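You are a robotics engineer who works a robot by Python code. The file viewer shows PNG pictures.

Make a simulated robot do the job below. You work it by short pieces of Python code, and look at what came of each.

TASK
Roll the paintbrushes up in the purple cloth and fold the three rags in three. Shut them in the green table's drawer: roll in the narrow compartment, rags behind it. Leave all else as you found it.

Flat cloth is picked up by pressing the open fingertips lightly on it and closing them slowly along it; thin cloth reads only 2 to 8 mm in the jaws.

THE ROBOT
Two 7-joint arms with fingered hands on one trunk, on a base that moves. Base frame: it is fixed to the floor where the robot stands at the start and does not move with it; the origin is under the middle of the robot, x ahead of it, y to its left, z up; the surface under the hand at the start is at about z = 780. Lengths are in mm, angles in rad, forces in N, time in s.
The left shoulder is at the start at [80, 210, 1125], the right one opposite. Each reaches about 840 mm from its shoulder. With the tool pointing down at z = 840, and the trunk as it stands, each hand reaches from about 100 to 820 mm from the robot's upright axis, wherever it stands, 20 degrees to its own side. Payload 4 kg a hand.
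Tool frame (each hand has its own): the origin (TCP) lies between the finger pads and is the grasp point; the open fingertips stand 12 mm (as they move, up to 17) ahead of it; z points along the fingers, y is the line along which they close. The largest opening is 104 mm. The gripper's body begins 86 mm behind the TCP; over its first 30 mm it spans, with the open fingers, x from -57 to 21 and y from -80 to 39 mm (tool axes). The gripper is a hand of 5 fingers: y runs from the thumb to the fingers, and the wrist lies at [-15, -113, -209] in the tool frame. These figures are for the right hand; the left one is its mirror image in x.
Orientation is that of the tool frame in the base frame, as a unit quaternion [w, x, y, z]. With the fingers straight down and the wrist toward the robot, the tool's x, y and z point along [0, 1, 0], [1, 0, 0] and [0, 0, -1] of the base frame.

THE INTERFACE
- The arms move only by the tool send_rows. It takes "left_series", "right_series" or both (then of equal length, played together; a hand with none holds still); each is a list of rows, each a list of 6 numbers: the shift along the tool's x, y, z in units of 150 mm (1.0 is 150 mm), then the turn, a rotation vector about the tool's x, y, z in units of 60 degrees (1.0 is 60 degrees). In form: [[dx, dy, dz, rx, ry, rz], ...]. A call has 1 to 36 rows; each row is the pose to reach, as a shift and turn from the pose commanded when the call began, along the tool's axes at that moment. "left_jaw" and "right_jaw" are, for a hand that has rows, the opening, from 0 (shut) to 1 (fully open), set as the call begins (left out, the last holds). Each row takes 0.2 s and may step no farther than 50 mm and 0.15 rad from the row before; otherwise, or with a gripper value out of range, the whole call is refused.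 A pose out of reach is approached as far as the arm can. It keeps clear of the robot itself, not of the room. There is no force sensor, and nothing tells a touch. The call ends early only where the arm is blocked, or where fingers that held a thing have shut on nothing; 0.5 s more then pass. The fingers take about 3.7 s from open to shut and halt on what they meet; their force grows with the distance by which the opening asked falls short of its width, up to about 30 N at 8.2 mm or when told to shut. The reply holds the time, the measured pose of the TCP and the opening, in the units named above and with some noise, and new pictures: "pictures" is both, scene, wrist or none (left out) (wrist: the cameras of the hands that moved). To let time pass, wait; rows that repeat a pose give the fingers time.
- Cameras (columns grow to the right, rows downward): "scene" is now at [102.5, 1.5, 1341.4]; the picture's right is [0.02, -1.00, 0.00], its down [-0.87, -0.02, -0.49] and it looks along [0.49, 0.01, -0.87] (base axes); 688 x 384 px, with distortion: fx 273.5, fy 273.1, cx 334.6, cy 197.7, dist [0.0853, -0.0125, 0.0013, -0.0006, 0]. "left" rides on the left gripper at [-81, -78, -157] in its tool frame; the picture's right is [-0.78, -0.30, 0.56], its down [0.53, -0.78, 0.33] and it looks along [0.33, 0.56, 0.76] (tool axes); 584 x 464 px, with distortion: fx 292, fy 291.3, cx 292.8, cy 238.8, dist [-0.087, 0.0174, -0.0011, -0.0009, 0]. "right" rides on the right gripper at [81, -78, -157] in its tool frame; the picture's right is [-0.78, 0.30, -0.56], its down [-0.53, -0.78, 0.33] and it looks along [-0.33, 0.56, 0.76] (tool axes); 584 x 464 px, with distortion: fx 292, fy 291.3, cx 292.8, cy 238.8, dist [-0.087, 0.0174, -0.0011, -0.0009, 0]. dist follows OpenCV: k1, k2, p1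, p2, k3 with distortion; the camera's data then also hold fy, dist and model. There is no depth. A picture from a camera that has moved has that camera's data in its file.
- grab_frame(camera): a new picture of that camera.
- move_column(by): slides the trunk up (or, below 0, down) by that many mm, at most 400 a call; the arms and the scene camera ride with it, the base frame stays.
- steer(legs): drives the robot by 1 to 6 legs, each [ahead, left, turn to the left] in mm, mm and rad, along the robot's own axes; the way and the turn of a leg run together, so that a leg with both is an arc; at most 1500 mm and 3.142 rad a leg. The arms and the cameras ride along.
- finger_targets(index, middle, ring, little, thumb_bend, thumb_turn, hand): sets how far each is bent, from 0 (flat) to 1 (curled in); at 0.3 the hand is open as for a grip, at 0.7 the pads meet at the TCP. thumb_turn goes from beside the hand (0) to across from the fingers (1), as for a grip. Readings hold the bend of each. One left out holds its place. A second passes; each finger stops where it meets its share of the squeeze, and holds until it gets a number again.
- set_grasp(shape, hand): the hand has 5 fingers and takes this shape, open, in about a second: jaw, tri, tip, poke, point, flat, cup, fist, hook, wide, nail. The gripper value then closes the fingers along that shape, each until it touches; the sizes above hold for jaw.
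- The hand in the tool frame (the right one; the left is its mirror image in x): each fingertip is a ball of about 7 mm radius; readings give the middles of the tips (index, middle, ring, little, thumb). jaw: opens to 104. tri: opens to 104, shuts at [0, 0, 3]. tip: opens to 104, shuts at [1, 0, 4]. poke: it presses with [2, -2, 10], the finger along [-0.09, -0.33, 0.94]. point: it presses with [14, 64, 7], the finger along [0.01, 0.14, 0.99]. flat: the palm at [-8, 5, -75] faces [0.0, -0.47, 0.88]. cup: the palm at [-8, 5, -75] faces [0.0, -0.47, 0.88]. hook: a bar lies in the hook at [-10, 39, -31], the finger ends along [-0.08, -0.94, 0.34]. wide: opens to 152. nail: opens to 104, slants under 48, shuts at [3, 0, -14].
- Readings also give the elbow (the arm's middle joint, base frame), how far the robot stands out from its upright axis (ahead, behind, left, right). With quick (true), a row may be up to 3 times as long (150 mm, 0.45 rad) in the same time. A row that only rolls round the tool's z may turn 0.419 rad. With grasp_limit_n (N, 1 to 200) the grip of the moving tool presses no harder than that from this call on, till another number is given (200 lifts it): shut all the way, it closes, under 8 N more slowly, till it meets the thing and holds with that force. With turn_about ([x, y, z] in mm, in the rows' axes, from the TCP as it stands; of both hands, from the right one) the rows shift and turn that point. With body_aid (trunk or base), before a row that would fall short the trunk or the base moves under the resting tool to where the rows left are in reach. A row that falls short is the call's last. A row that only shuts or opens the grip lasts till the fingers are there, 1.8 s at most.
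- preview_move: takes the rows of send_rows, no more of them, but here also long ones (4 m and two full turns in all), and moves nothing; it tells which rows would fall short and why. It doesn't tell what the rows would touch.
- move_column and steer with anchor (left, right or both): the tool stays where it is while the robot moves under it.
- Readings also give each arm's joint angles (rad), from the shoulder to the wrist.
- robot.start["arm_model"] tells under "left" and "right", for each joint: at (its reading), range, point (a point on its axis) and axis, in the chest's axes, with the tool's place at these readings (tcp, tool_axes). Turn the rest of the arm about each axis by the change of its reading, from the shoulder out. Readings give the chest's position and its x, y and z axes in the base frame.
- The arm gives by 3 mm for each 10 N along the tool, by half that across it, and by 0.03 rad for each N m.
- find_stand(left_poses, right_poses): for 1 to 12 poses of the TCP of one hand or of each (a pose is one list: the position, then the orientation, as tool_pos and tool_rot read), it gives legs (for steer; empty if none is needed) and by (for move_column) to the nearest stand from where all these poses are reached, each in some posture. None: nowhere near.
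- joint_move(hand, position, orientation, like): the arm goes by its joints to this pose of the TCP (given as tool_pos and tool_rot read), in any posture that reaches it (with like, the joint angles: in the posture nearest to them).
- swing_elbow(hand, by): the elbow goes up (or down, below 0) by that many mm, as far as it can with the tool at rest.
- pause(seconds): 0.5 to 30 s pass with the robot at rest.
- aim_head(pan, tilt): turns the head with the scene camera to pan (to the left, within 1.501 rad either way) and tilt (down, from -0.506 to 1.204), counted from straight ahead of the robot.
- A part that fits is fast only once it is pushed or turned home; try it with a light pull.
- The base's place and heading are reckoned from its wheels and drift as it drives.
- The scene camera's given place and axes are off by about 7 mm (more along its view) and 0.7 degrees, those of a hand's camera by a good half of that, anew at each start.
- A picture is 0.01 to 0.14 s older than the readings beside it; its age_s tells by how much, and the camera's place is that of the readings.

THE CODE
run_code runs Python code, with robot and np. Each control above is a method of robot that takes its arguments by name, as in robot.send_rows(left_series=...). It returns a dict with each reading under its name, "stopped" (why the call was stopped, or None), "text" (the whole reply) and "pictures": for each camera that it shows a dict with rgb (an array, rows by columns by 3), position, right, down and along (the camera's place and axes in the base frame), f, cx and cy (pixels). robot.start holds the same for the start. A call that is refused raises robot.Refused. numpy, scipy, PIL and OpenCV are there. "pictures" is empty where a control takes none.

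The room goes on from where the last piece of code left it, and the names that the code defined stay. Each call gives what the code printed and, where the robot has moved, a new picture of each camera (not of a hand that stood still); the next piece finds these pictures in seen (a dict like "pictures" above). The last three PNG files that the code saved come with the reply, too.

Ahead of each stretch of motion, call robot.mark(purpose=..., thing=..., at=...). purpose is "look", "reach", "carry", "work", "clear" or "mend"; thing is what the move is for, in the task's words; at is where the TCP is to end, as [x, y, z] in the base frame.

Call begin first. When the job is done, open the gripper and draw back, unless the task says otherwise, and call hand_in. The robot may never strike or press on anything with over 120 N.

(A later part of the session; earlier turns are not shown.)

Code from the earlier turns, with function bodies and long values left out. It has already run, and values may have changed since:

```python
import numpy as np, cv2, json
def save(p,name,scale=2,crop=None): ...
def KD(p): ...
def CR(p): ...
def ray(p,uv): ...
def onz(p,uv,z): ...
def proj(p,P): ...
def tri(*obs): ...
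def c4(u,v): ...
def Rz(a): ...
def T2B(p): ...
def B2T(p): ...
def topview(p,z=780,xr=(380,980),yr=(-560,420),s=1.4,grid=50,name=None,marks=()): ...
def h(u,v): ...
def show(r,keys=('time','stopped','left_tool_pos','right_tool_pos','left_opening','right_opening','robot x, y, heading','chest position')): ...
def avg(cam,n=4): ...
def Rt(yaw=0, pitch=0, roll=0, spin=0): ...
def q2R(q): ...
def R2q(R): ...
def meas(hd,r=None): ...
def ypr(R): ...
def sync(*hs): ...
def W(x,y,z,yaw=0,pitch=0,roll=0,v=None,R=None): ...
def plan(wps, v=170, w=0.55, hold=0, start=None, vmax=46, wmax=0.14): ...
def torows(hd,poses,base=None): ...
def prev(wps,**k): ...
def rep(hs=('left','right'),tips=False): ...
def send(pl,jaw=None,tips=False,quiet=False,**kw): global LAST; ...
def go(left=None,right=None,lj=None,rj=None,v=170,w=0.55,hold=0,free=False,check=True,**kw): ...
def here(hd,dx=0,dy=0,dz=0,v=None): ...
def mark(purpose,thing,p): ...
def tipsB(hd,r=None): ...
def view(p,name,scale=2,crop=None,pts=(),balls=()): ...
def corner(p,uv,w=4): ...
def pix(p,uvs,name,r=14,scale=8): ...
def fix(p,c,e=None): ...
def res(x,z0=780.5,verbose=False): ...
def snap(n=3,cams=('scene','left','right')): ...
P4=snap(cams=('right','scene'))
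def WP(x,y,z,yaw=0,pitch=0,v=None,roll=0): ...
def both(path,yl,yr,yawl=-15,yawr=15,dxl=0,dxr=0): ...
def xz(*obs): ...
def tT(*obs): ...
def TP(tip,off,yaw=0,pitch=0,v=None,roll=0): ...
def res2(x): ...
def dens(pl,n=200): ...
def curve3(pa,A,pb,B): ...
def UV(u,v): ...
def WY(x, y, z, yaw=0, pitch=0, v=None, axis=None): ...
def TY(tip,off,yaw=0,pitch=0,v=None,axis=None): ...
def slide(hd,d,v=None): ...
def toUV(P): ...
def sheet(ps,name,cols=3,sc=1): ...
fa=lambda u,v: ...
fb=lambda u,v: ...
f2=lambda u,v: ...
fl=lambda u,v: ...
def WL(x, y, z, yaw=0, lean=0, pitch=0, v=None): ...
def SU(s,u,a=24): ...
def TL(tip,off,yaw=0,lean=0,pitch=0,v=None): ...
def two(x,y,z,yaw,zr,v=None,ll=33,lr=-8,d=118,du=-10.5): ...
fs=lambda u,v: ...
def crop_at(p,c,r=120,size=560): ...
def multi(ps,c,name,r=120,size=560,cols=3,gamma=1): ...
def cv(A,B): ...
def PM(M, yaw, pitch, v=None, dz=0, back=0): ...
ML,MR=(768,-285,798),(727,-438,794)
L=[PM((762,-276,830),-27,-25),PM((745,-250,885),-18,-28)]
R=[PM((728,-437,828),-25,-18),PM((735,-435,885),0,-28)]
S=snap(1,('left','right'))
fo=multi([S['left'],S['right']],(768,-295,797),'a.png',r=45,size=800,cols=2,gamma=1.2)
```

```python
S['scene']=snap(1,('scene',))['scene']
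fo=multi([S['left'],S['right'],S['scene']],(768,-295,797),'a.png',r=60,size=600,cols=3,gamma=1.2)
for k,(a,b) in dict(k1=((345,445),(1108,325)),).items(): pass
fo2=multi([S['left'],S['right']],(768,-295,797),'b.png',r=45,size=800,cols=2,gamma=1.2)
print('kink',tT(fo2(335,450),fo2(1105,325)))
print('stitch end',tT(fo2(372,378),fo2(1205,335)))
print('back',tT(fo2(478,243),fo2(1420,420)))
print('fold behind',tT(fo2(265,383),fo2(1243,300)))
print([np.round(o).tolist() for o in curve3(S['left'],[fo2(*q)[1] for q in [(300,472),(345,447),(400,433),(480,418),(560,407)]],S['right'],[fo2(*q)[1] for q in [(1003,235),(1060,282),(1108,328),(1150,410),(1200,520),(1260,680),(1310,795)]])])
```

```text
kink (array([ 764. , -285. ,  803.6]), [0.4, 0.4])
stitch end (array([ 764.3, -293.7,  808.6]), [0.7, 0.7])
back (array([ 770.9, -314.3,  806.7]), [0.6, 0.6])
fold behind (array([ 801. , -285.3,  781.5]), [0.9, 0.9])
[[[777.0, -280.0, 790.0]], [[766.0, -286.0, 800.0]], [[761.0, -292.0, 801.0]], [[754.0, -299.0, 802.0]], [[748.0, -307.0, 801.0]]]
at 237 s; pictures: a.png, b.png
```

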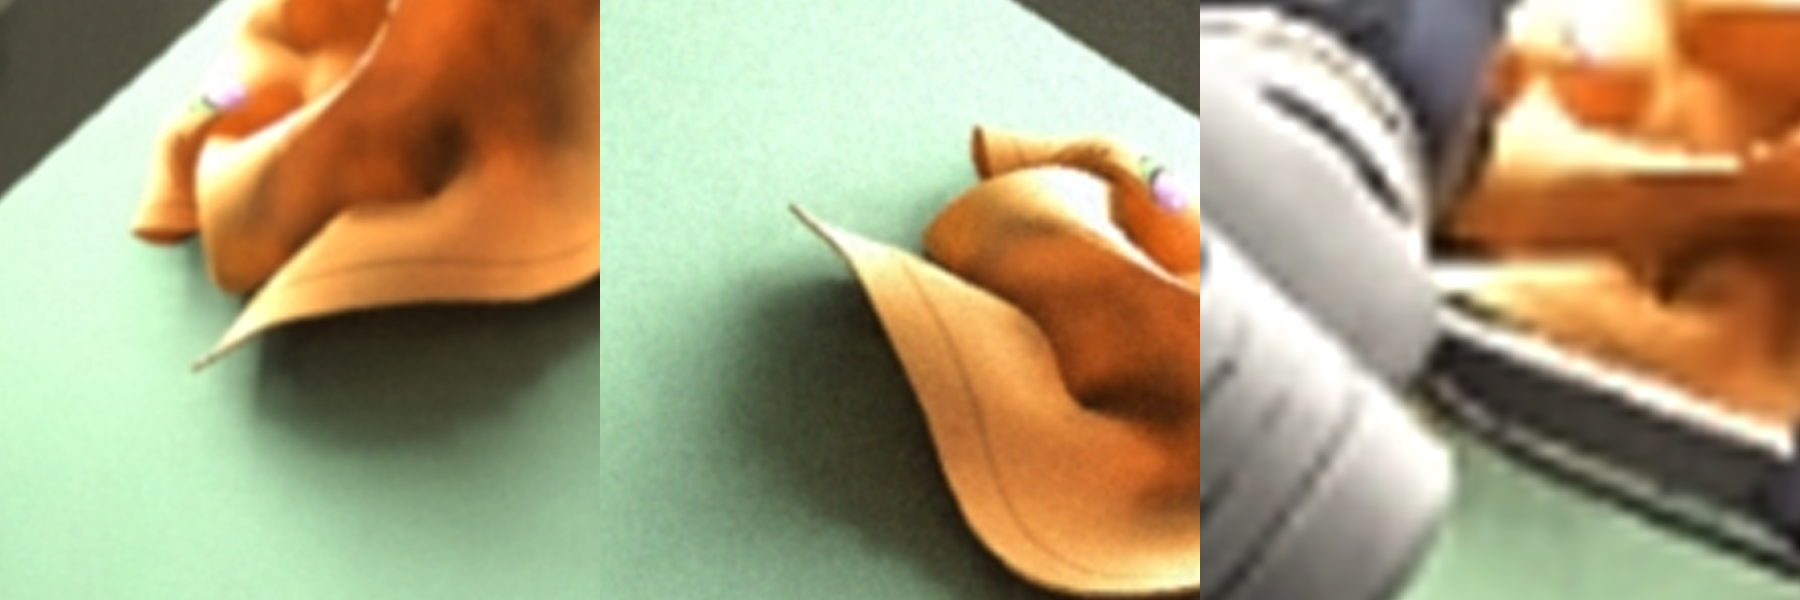

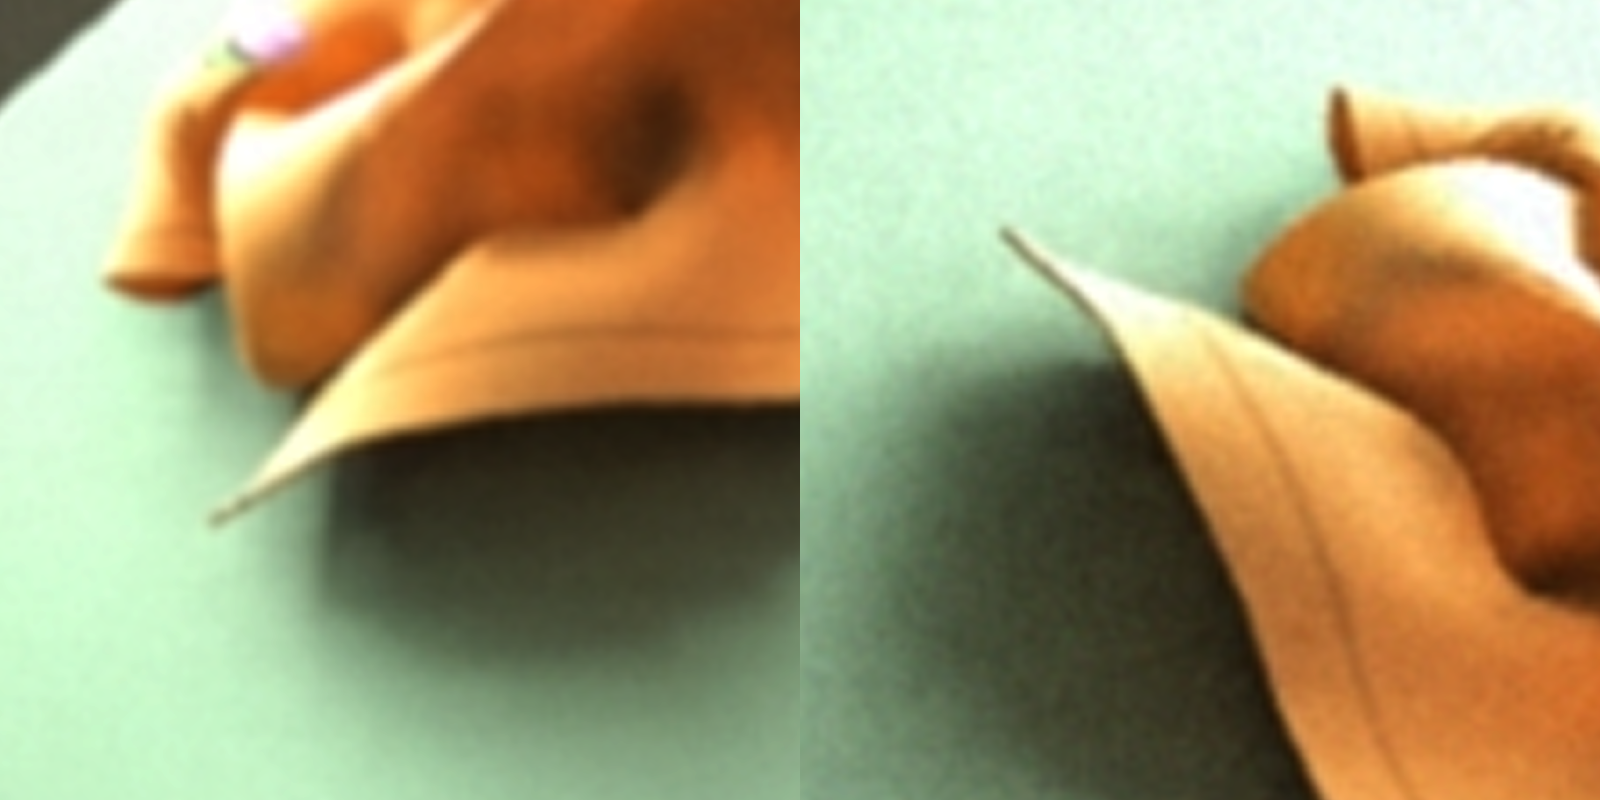

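```python
ML=(774,-285.5,791.2)
mark('mend','orange rag',ML)
go(left=[PM(ML,-20,-16,back=9,dz=35),PM(ML,-19,-12,back=7,dz=1.5,v=70),PM(ML,-19,-12,v=30)],lj=21,v=90,quiet=True)
S=snap(1,('left','right')); f=multi([S['left'],S['right']],ML,'a.png',r=50,size=600,cols=2,gamma=1.0)
go(left=[here('left')],lj=0,hold=4,tips=True)
S=snap(1,('left','right')); f=multi([S['left'],S['right']],ML,'b.png',r=50,size=600,cols=2,gamma=1.0)
```

```text
t=241.9 
  left pos [ 773.8 -285.1  794.2] ypr [-18.9 -11.6  -0.1] err [ 0.4  0.2 -0.4] open 0.0 q [-0.8, 0.81, 0.28, 0.63, -0.59, -0.63, 0.52] elbow [ 387.  -46. 1003.]
    tips [[-2.1, 3.9, 4.2], [9.1, -2.6, -57.4], [25.4, -6.0, -64.9], [36.7, -5.9, -70.3], [0.3, -9.1, 3.6]] bend [0.68, 1.0, 1.0, 1.0, 0.7, 1.0]
at 242 s; pictures: scene, left, a.png, b.png
```

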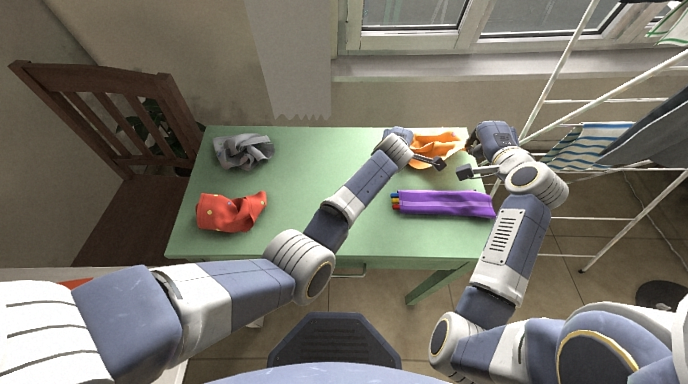

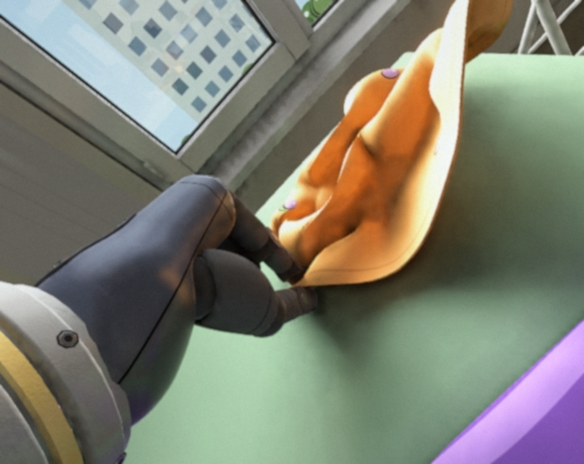

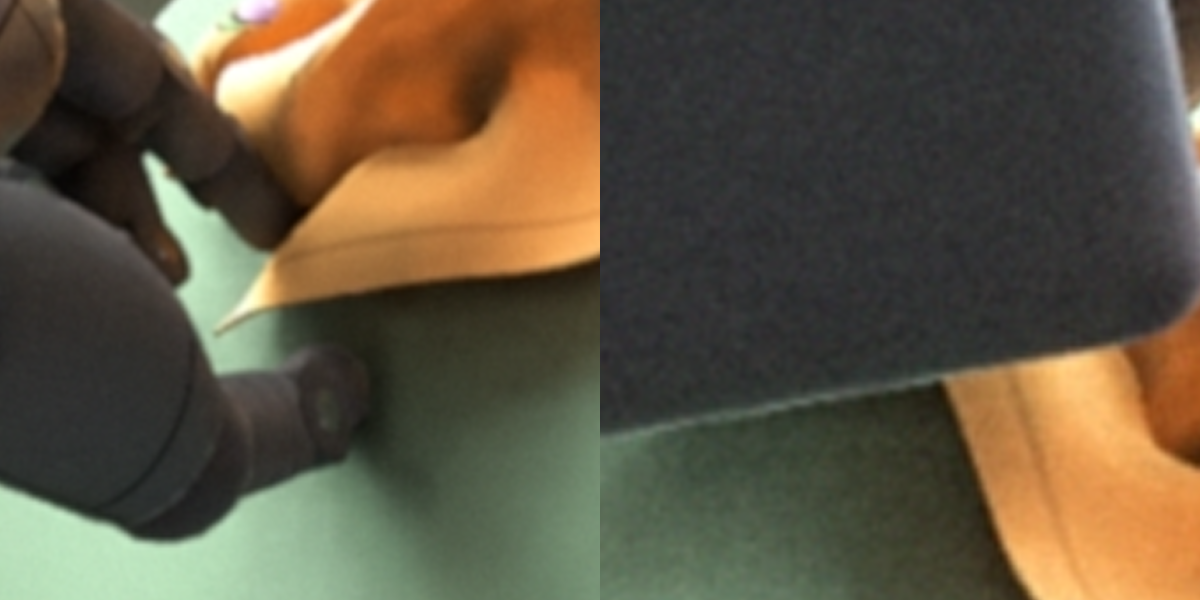

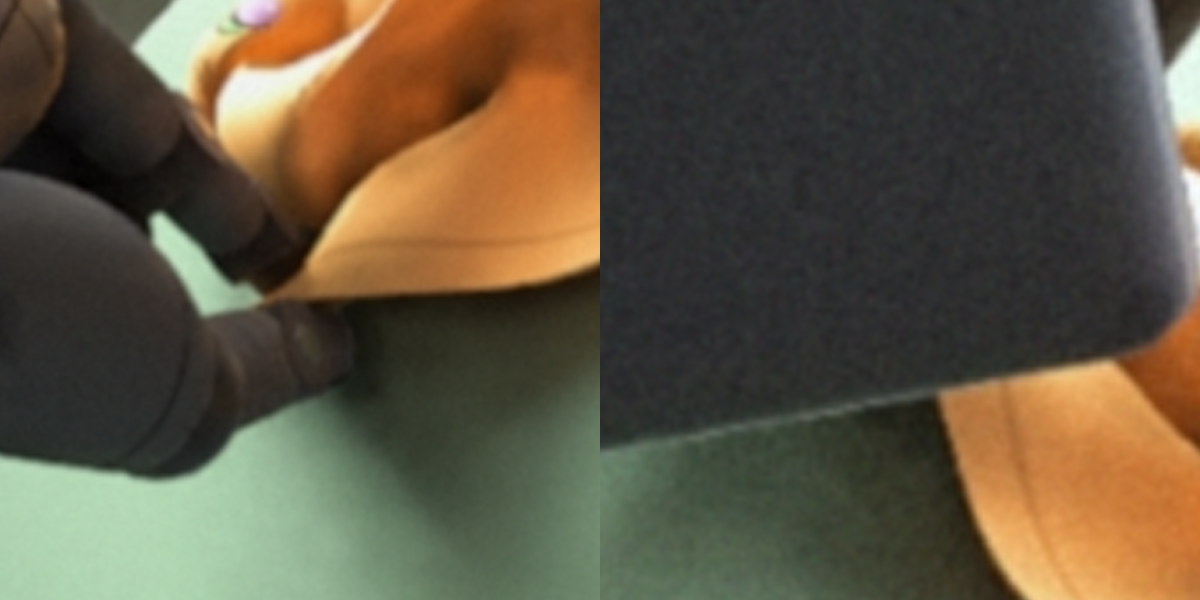

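```python
mark('work','orange rag',(700,-5,1070))
L=[PM((765,-275,830),-18,-17),PM((745,-238,900),-12,-28),PM((740,-170,1000),-10,-38),PM((720,-60,1070),-10,-45)]
R=[PM((738,-435,888),0,-28),PM((742,-430,905),5,-29),PM((740,-365,1000),10,-38),PM((720,-258,1070),10,-45)]
print(prev({'left':L,'right':R})['text'])
go(left=L,right=R,v=130,w=0.45,tips=True)
S=snap(1)
view(S['left'],'a.png',2); view(S['right'],'b.png',2)
```

```text
every row is in reach
left fingertips at the last pose, as now bent (base frame): [[710.0, 152.0, 1072.0], [661.0, 157.0, 1111.0], [652.0, 172.0, 1114.0], [647.0, 183.0, 1118.0], [701.0, 153.0, 1063.0]]
right fingertips at the last pose, as now bent (base frame): [[764.0, -33.0, 1071.0], [727.0, -64.0, 1111.0], [728.0, -81.0, 1116.0], [729.0, -94.0, 1119.0], [760.0, -40.0, 1066.0]]
t=245.5 
  left pos [ 718.6  -59.2 1071.9] ypr [ -9.9 -44.6   0.1] err [ 1.   0.4 -0.6] open 0.0 q [-0.72, 0.27, 0.34, 2.04, -0.3, -0.87, 0.14] elbow [291.  59. 930.]
    tips [[-1.3, 4.7, 4.4], [8.7, -2.5, -59.7], [25.1, -3.9, -66.0], [36.7, -5.9, -70.3], [0.3, -9.1, 3.6]] bend [0.68, 1.0, 1.0, 1.0, 0.7, 1.0]
  right pos [ 717.1 -257.6 1072.8] ypr [ 10.  -45.1  -0.4] err [-0.4  0.8  0.3] open 0.0 q [-0.16, 0.18, 0.15, 2.13, 0.19, -0.88, -0.18] elbow [ 282. -308.  926.]
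    tips [[1.5, 1.3, 2.6], [-9.1, -3.0, -58.1], [-24.9, -3.8, -64.9], [-37.1, -6.3, -71.7], [-3.0, -7.0, 3.4]] bend [0.71, 1.0, 1.0, 1.0, 0.7, 1.0]
at 247 s; pictures: scene, right, left, a.png, b.png
```

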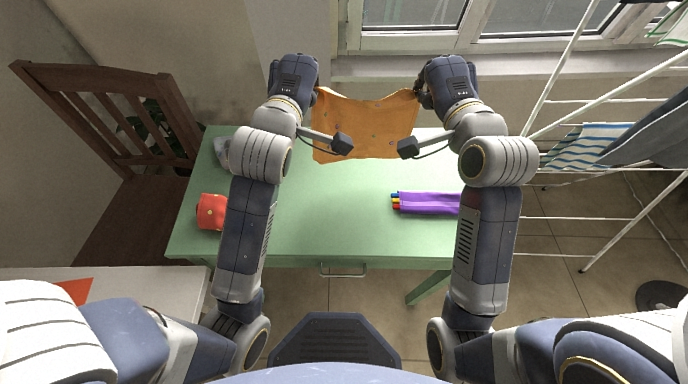

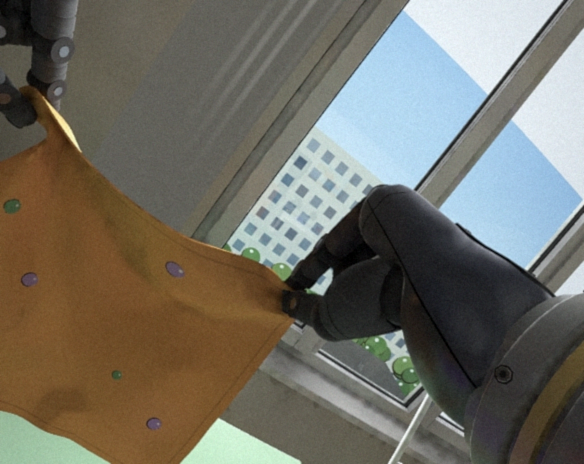

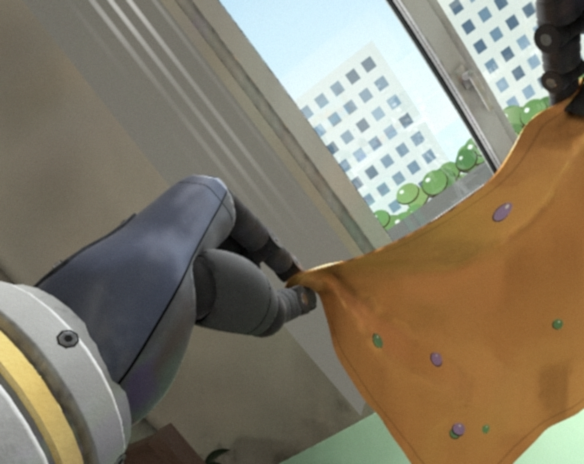

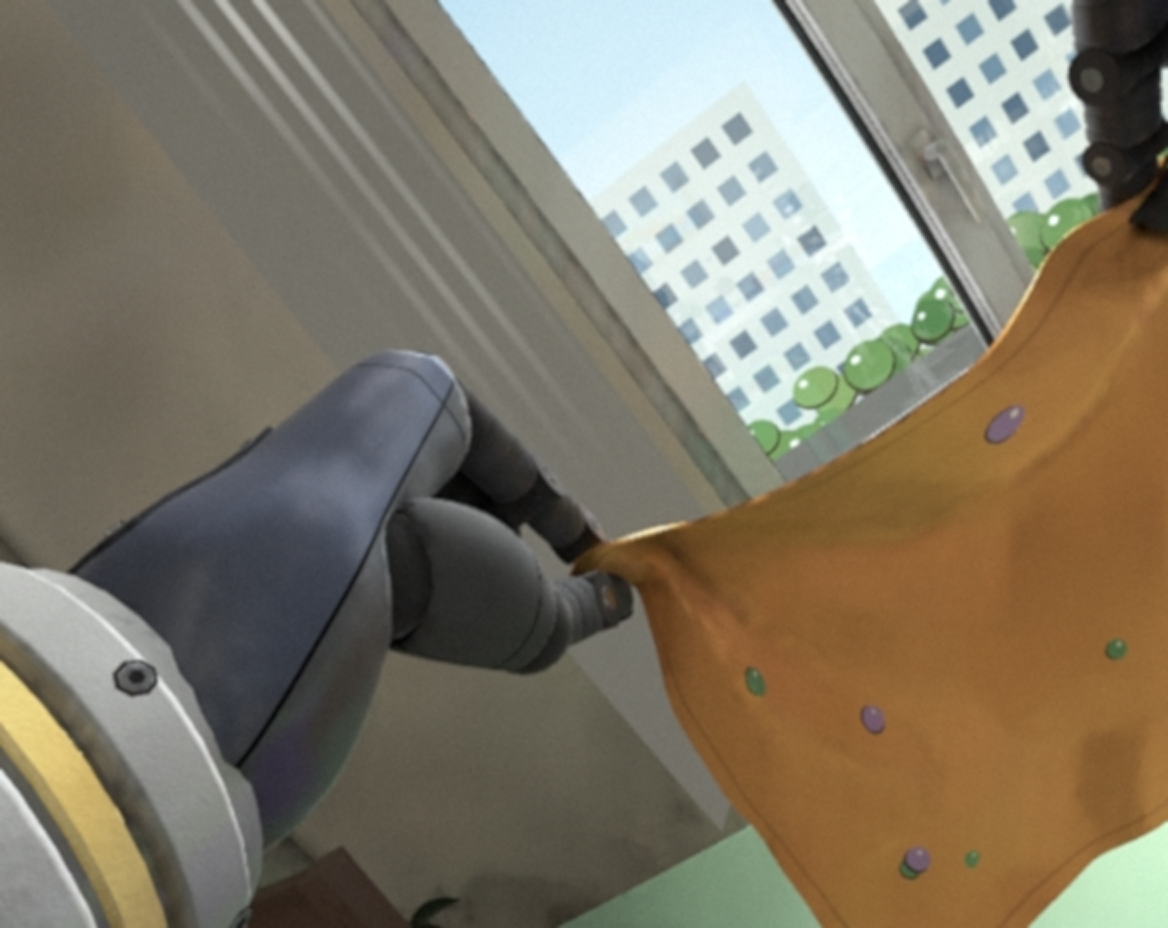

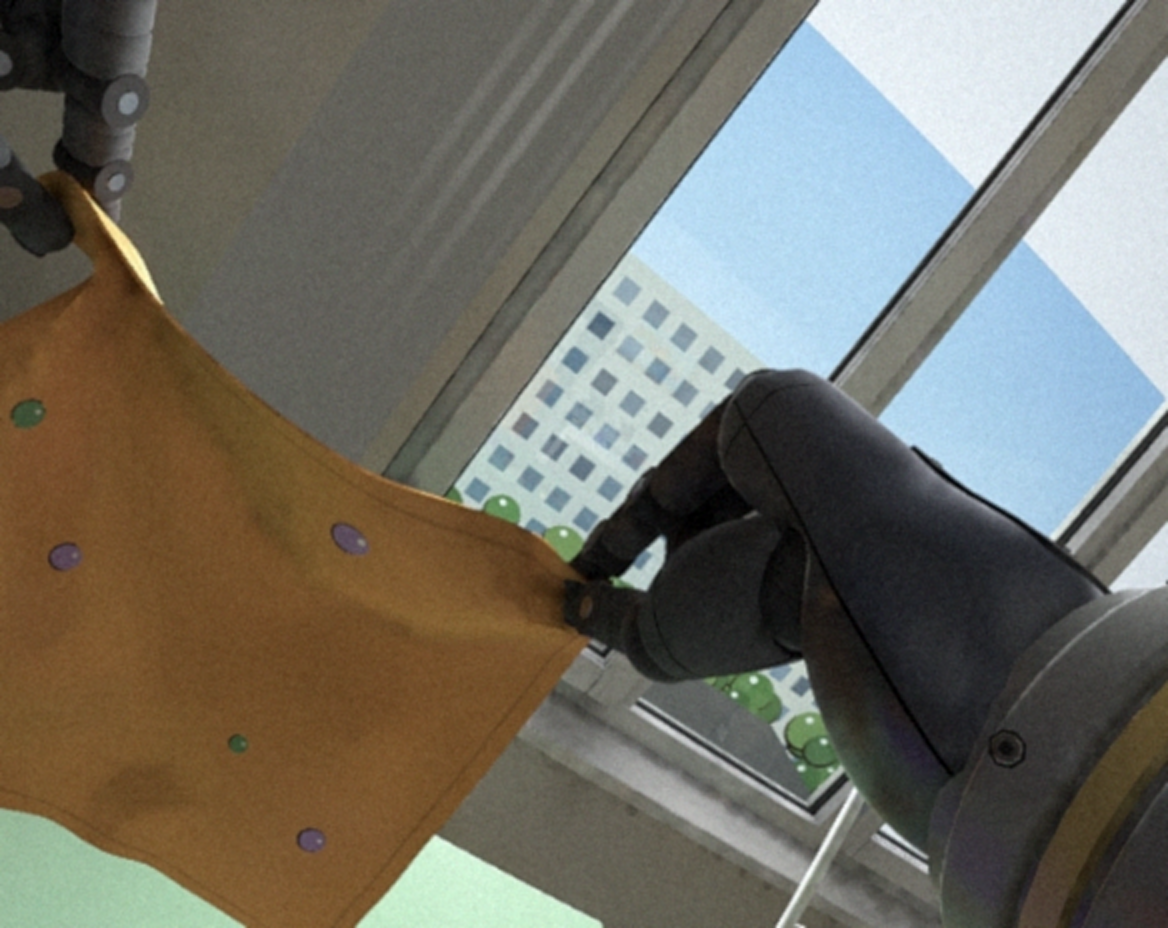

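```python
Po=S
fs=view(S['scene'],'a.png',8,crop=(295,70,435,175))
for n,a,b in (('g1',(755,681),(28,413)),('p1',(873,719),(65,557)),('p2',(1004,424),(349,539)),('g2',(1115,649),(237,744))):
    print(n,tT((S['left'],f2(*a)),(S['right'],f2(*b))))
print('top hem',[np.round(o).tolist() for o in curve3(S['left'],[f2(*q) for q in [(680,522),(780,487),(880,435),(985,352),(1050,255)]],S['right'],[f2(*q) for q in [(100,205),(160,300),(250,390),(380,473),(500,517),(560,552)]])])
```

```text
g1 (array([ 715.1,  -78.7, 1010.4]), [0.9, 0.9])
p1 (array([ 728. , -103.4,  961.6]), [1.5, 1.5])
p2 (array([ 707.5, -185. , 1041.8]), [0.6, 0.6])
g2 (array([ 729.6, -191.8,  929.2]), [1.8, 1.8])
top hem [[[713.0, -91.0, 1072.0], [-724.0, -218.0, 1546.0]], [[730.0, -123.0, 1057.0], [768.0, -126.0, 1042.0]], [], [[643.0, -158.0, 1088.0], [652.0, -162.0, 1085.0]], [[607.0, -152.0, 1107.0], [699.0, -213.0, 1078.0]]]
at 247 s; pictures: a.png
```

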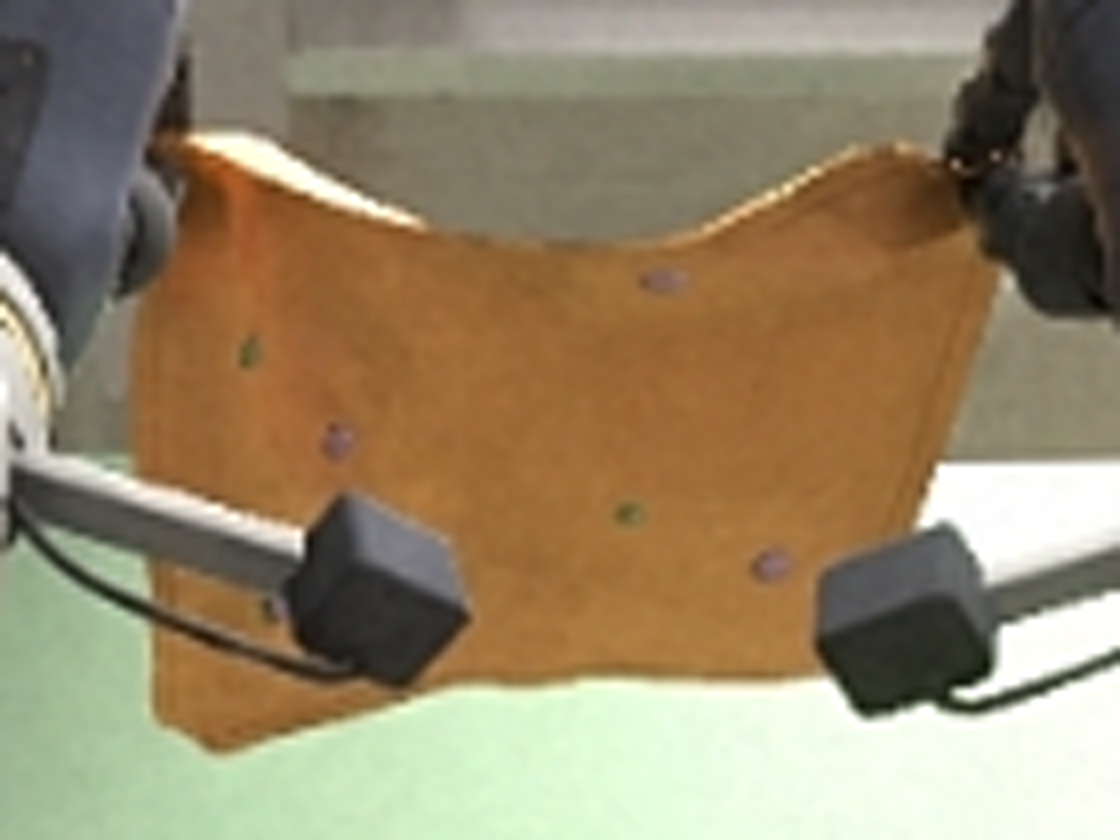

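```python
def onx(p,uv,x):
    d=B2T(ray(p,uv)[0]); o=B2T(p['position']); return o+d*(x-o[0])/d[0]
print('kink',tT((S['left'],f2(1095,857)),(S['scene'],fs(455,683))),tT((S['right'],f2(40,815)),(S['scene'],fs(455,683))))
print('bottom',[np.round(o).tolist() for o in curve3(S['right'],[f2(*q) for q in [(5,810),(100,847),(160,872),(240,924)]],S['scene'],[fs(*q) for q in [(220,752),(350,718),(455,683),(600,677),(800,682),(880,680)]])])
for q in [(157,718),(220,752),(455,683),(600,677),(800,682)]: print(q,onx(S['scene'],fs(*q),730),onx(S['scene'],fs(*q),710))
for q in [(135,400),(150,560),(975,340),(925,520),(560,243)]: print(q,onx(S['scene'],fs(*q),722))
print('R side',onx(S['right'],f2(360,924),728),onx(S['right'],f2(480,780),725),'L side',onx(S['left'],f2(820,924),722),onx(S['left'],f2(700,750),720))
print('Lside',[np.round(o).tolist() for o in curve3(S['left'],[f2(*q) for q in [(665,670),(700,750),(760,838),(820,924)]],S['scene'],[fs(*q) for q in [(150,260),(133,380),(138,480),(152,570),(157,718)]])])
print('Rside',[np.round(o).tolist() for o in curve3(S['right'],[f2(*q) for q in [(570,665),(480,780),(420,850),(360,924)]],S['scene'],[fs(*q) for q in [(1000,270),(975,340),(945,440),(925,520),(880,670)]])])
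```

```text
kink (array([ 681.1, -137.6,  913.8]), [2.3, 2.3]) (array([ 725.7, -143.5,  856.3]), [1.8, 1.8])
bottom [[[929.0, -56.0, 547.0], [652.0, -158.0, 955.0]], [[669.0, -179.0, 935.0]], [[689.0, -197.0, 910.0]], [[669.0, -226.0, 934.0]]]
(157, 718) [730.  -42.1 832. ] [710.  -44.9 858.4]
(220, 752) [730.  -62.9 812.9] [710.  -64.9 840.3]
(455, 683) [ 730.  -143.3  853.6] [ 710.  -141.7  879.2]
(600, 677) [ 730.  -191.2  857.8] [ 710.  -187.5  883.2]
(800, 682) [ 730.  -257.4  856.3] [ 710.  -250.8  881.7]
(135, 400) [722.  -46.8 987.5]
(150, 560) [722.  -46.4 921.7]
(975, 340) [ 722.  -272.5 1011.8]
(925, 520) [ 722.  -276.4  942.9]
(560, 243) [ 722.  -159.5 1043.3]
R side [ 728.  -278.9  881.4] [ 725.  -275.8  979.1] L side [722.  -36.9 888. ] [720.  -46.3 993.4]
Lside [[[730.0, -52.0, 1023.0]], [[717.0, -47.0, 996.0]], [[702.0, -49.0, 964.0]], [[686.0, -50.0, 935.0]]]
Rside [[], [[694.0, -264.0, 1004.0]], [[804.0, -307.0, 855.0]], [[824.0, -318.0, 759.0]]]
at 247 s; pictures: none, as the robot has not moved
```

```python
mark('carry','orange rag',(590,-60,1070))
LAST=robot.steer(legs=[[-130,0,0]]); sync(); rep(tips=True)
print(LAST['text'][:1500])
S=snap(1); topview(S['scene'],780,xr=(380,920),yr=(-560,330),s=1.5,name='a.png')
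```

```text
t=249.5 
  left pos [ 587.   -59.  1072.1] ypr [ -9.8 -44.5   0. ] err [0. 0. 0.] open 0.0 q [-0.72, 0.27, 0.34, 2.04, -0.31, -0.87, 0.14] elbow [160.  59. 930.]
    tips [[-1.3, 4.7, 4.4], [8.7, -2.5, -59.7], [25.1, -3.9, -66.0], [36.7, -5.9, -70.3], [0.3, -9.1, 3.6]] bend [0.68, 1.0, 1.0, 1.0, 0.7, 1.0]
  right pos [ 585.4 -256.7 1072.7] ypr [ 10.  -45.1  -0.4] err [0. 0. 0.] open 0.0 q [-0.16, 0.18, 0.15, 2.13, 0.19, -0.88, -0.18] elbow [ 151. -307.  926.]
    tips [[1.5, 1.3, 2.6], [-9.1, -3.0, -58.1], [-24.9, -3.8, -64.9], [-37.1, -6.3, -71.7], [-3.0, -7.0, 3.4]] bend [0.71, 1.0, 1.0, 1.0, 0.7, 1.0]
time: 249.5
left_tool_pos: [578.6, 115.2, 1072.1]
left_tool_rot: [0.25, 0.612, 0.694, 0.284]
left_opening: 0.0
left_shape: tip
left_bend: [0.68, 1.0, 1.0, 1.0, 0.7, 1.0]
left_fingertips: [[-1.3, 4.7, 4.4], [8.7, -2.5, -59.7], [25.1, -3.9, -66.0], [36.7, -5.9, -70.3], [0.3, -9.1, 3.6]]
left_joint angles: [-0.723, 0.269, 0.339, 2.037, -0.307, -0.874, 0.143]
left_elbow: [136.0, 103.0, 930.0]
right_tool_pos: [634.9, -74.3, 1072.7]
right_tool_rot: [0.203, 0.484, 0.787, 0.325]
right_opening: 0.0
right_shape: tip
right_bend: [0.71, 1.0, 1.0, 1.0, 0.7, 1.0]
right_fingertips: [[1.5, 1.3, 2.6], [-9.1, -3.0, -58.1], [-24.9, -3.8, -64.9], [-37.1, -6.3, -71.7], [-3.0, -7.0, 3.4]]
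right_joint angles: [-0.159, 0.176, 0.148, 2.128, 0.192, -0.883, -0.176]
right_elbow: [234.0, -249.0, 926.0]
trunk travel left (down, up): [-600.0, 240.0]
robot x, y, heading: [67.7, -89.8, 0.297]
stands out: [560.0, 270.0, 300.0, 280.0]
chest position: [69.8, -89.2, 1224.4]
chest axes: [[0.956, 0.2935, -0.0017], [-0.2935, 0.956, 0.0003], [0.0017, 0.0003, 1.0]]
head pan, tilt: [0.019, 1.058]
at 251 s; pictures: scene, right, left, a.png
```

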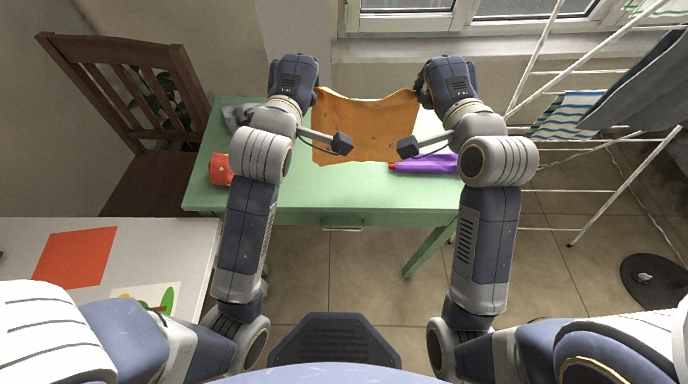

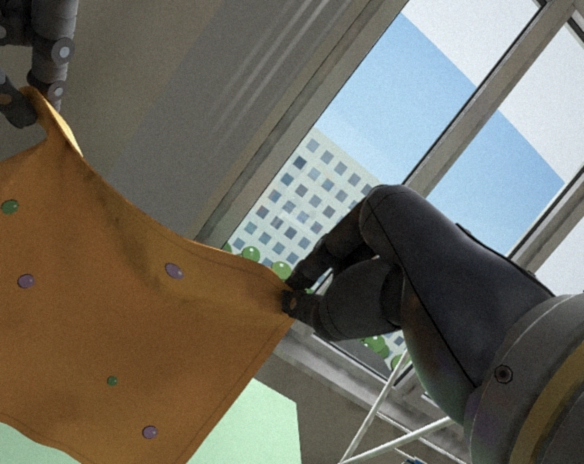

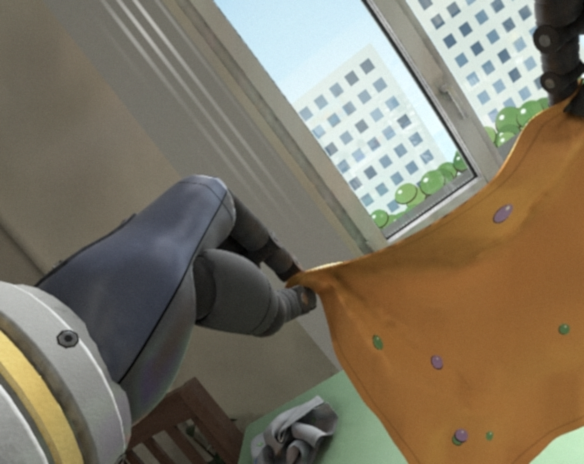

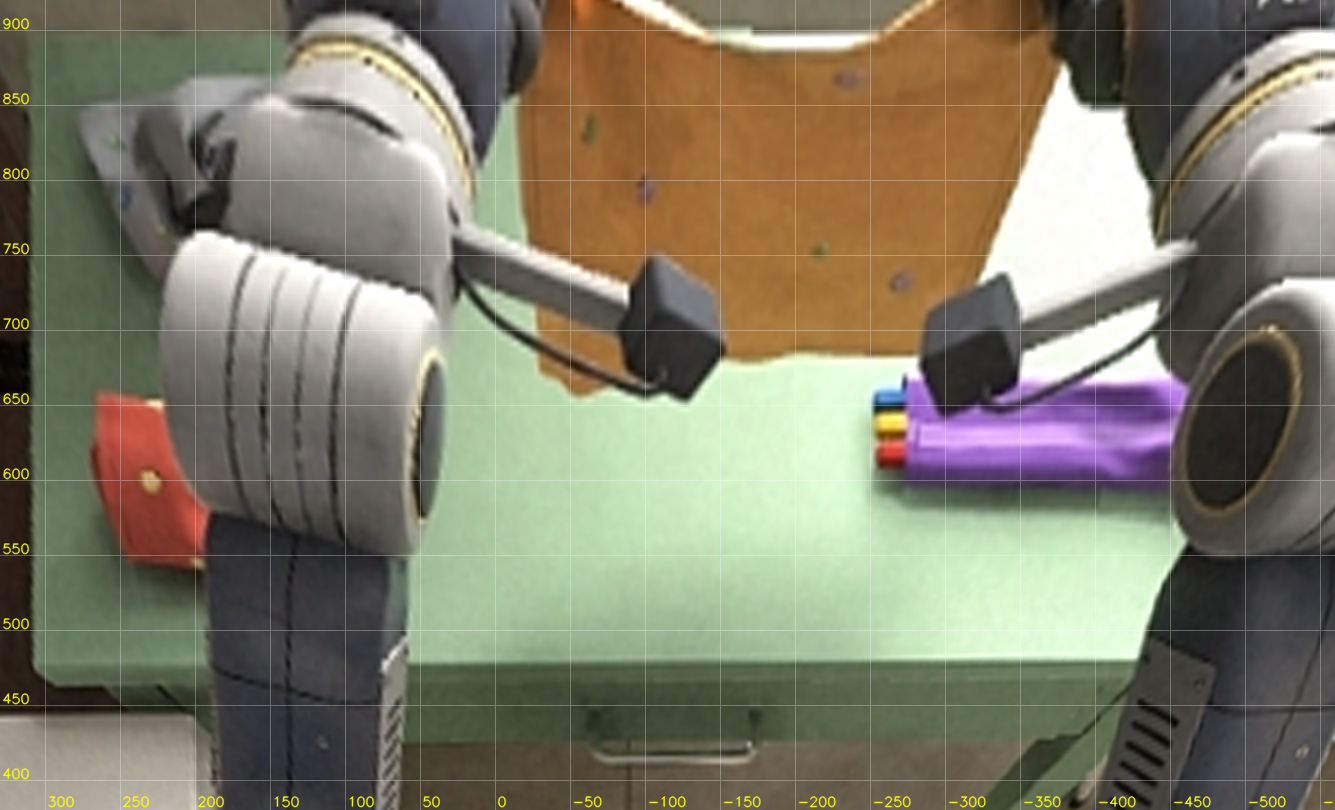

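```python
def both(x,z,pitch,yc,half,yaw=10,v=None,dxr=0,dzr=0):
    return PM((x,yc+half,z),-yaw,pitch,v),PM((x+dxr,yc-half,z+dzr),yaw,pitch,v)
def go2(seq,**k): return go(left=[s[0] for s in seq],right=[s[1] for s in seq],**k)
def prev2(seq,**k): print(prev({'left':[s[0] for s in seq],'right':[s[1] for s in seq]},**k)['text'].split('\n')[0:2])
yc,h=-100,104.5
seq=[both(565,1030,-42,yc,h),both(572,995,-36,yc,h),both(610,950,-28,yc,h),both(660,897,-20,yc,h),both(705,857,-14,yc,h),both(738,838,-12,yc,h)]
prev2(seq+[both(716,833,-16,yc,h),both(686,815,-22,yc,h),both(662,799,-28,yc,h)])
mark('work','orange rag',(662,yc+h,799))
go2(seq,v=110,w=0.45)
S=snap(1)
view(S['left'],'a.png',2); view(S['right'],'b.png',2)
topview(S['scene'],782,xr=(460,800),yr=(-320,120),s=2.5,grid=20,name='c.png');
```

```text
['every row is in reach', 'left fingertips at the last pose, as now bent (base frame): [[637.0, 197.0, 801.0], [600.0, 202.0, 853.0], [593.0, 218.0, 859.0], [588.0, 229.0, 861.0], [624.0, 196.0, 794.0]]']
t=259.0 
  left pos [738.    3.9 841.3] ypr [-10.1 -12.2  -0.1] err [ 0.7 -0.7 -0.1] open 0.0 q [-0.34, 0.71, 0.43, 0.98, -0.07, -0.79, -0.27] elbow [287.  37. 985.]
  right pos [ 738.3 -204.5  841.7] ypr [ 10.3 -12.    0.2] err [1.  0.1 0.3] open 0.0 q [-0.18, 0.69, 0.08, 0.97, 0.02, -0.8, -0.09] elbow [ 290. -281.  980.]
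at 259 s; pictures: scene, right, left, a.png, b.png, c.png
```

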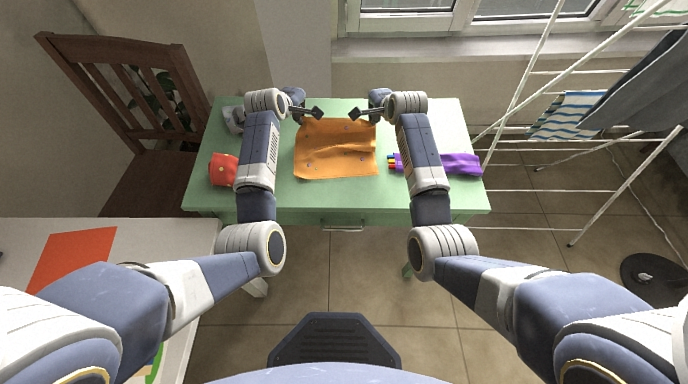

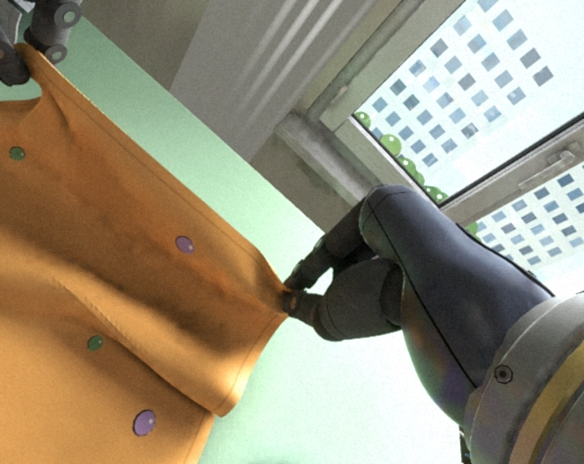

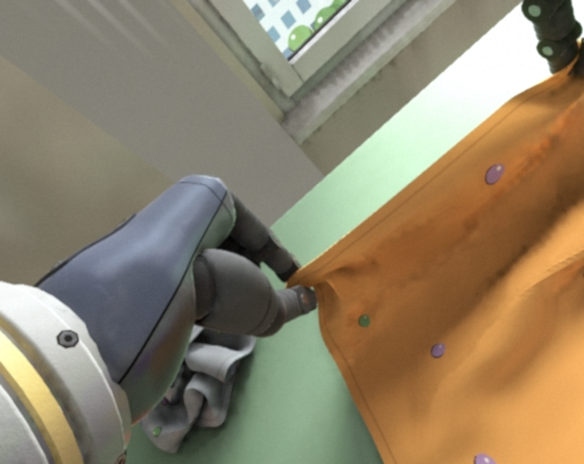

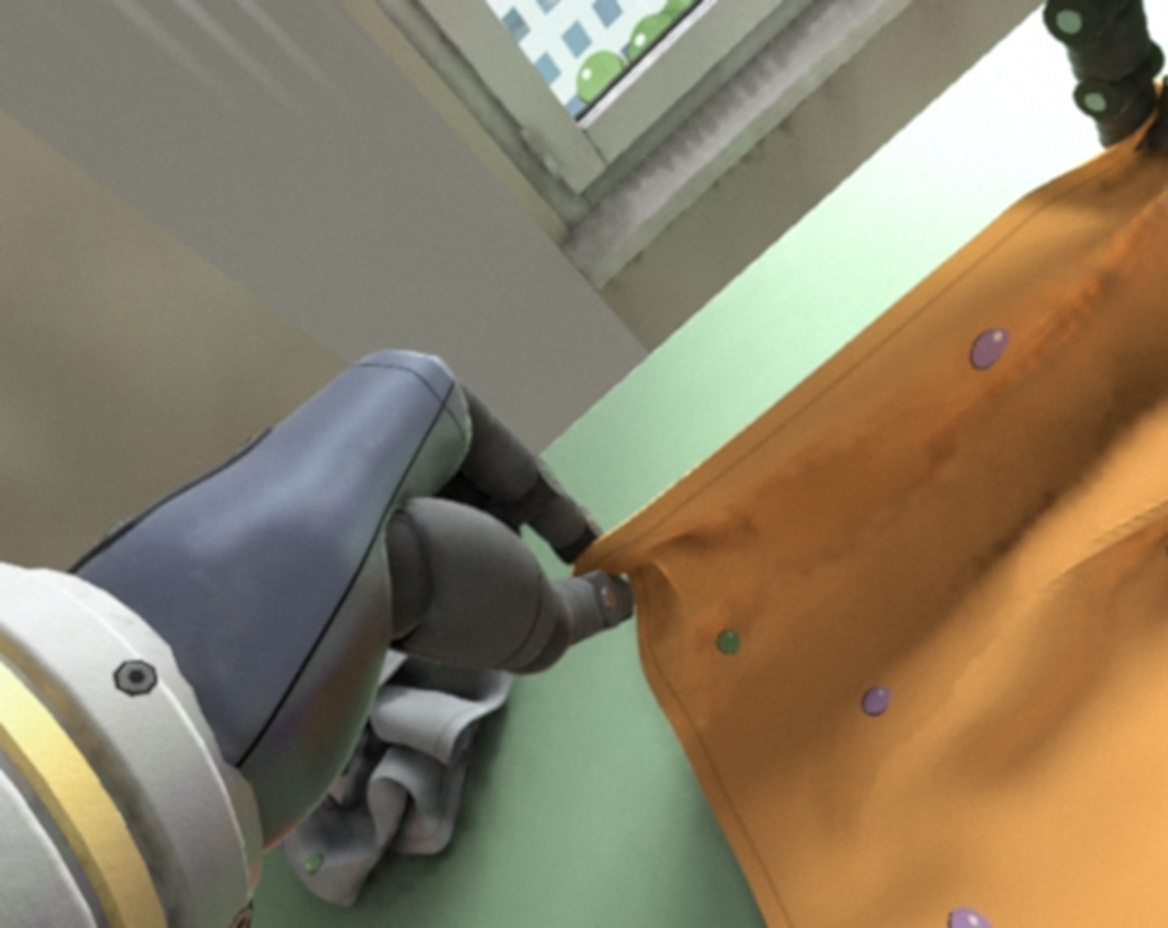

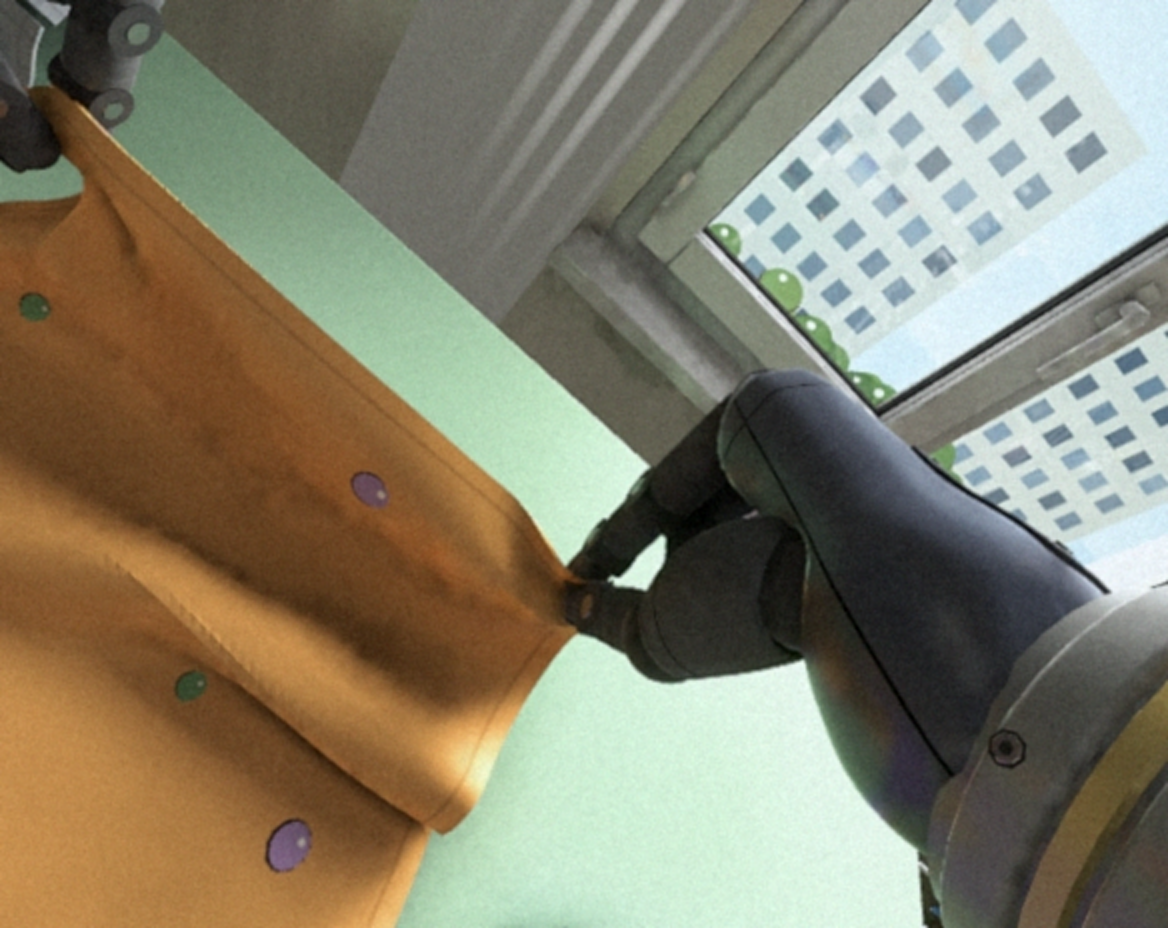

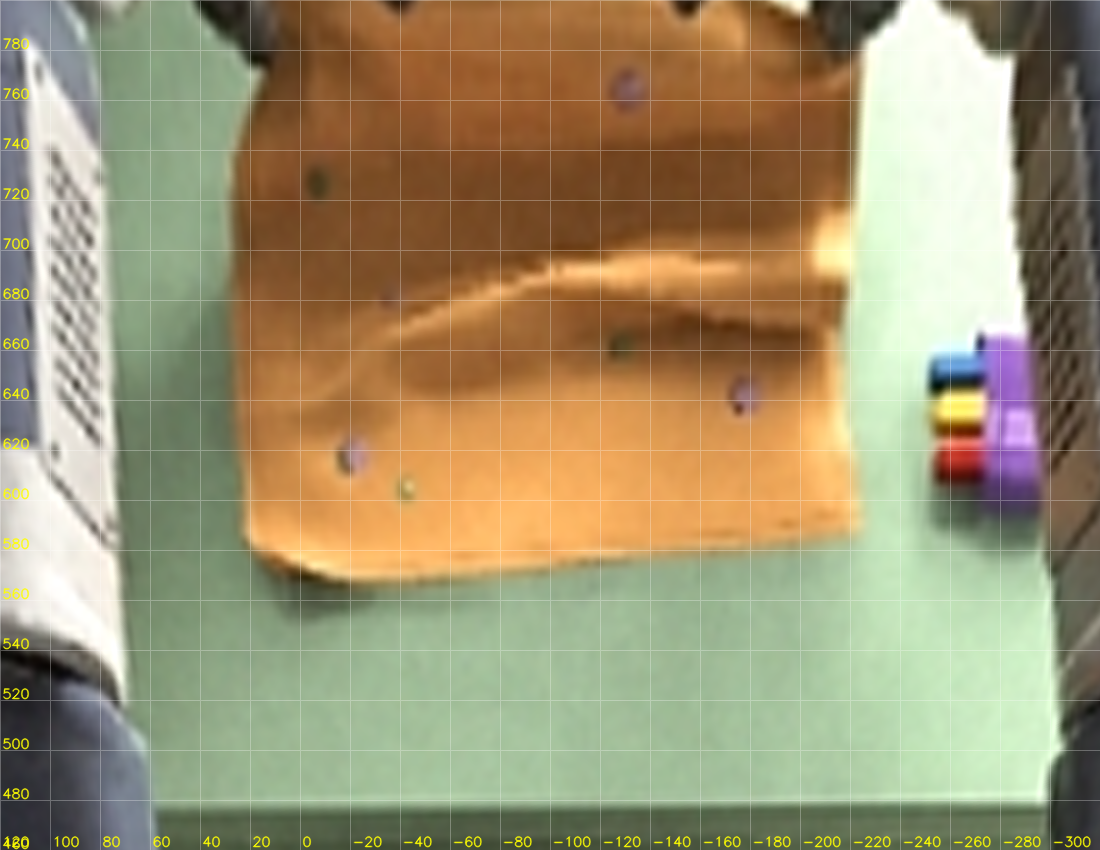

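```python
seq=[both(775,828,-15,yc,h),both(804,818,-18,yc,h)]
prev2(seq); go2(seq,v=70,w=0.45)
S=snap(1)
view(S['left'],'a.png',1.5); view(S['right'],'b.png',1.5)
topview(S['scene'],782,xr=(500,840),yr=(-320,120),s=2.5,grid=20,name='c.png');
```

```text
['every row is in reach', 'left fingertips at the last pose, as now bent (base frame): [[772.0, 237.0, 819.0], [745.0, 245.0, 877.0], [739.0, 260.0, 883.0], [735.0, 272.0, 886.0], [759.0, 238.0, 815.0]]']
t=260.9 
  left pos [803.7   4.3 820.5] ypr [-10.  -17.9  -0.1] err [ 0.7 -0.4 -0.8] open 0.0 q [-0.22, 0.9, 0.4, 0.52, -0.02, -0.45, -0.36] elbow [ 335.   48. 1023.]
  right pos [ 803.6 -205.1  820.5] ypr [  9.9 -17.8  -0.3] err [ 0.7 -0.4 -0.8] open 0.0 q [-0.15, 0.88, 0.08, 0.52, 0.05, -0.44, -0.14] elbow [ 335. -281. 1019.]
at 261 s; pictures: scene, right, left, a.png, b.png, c.png
```

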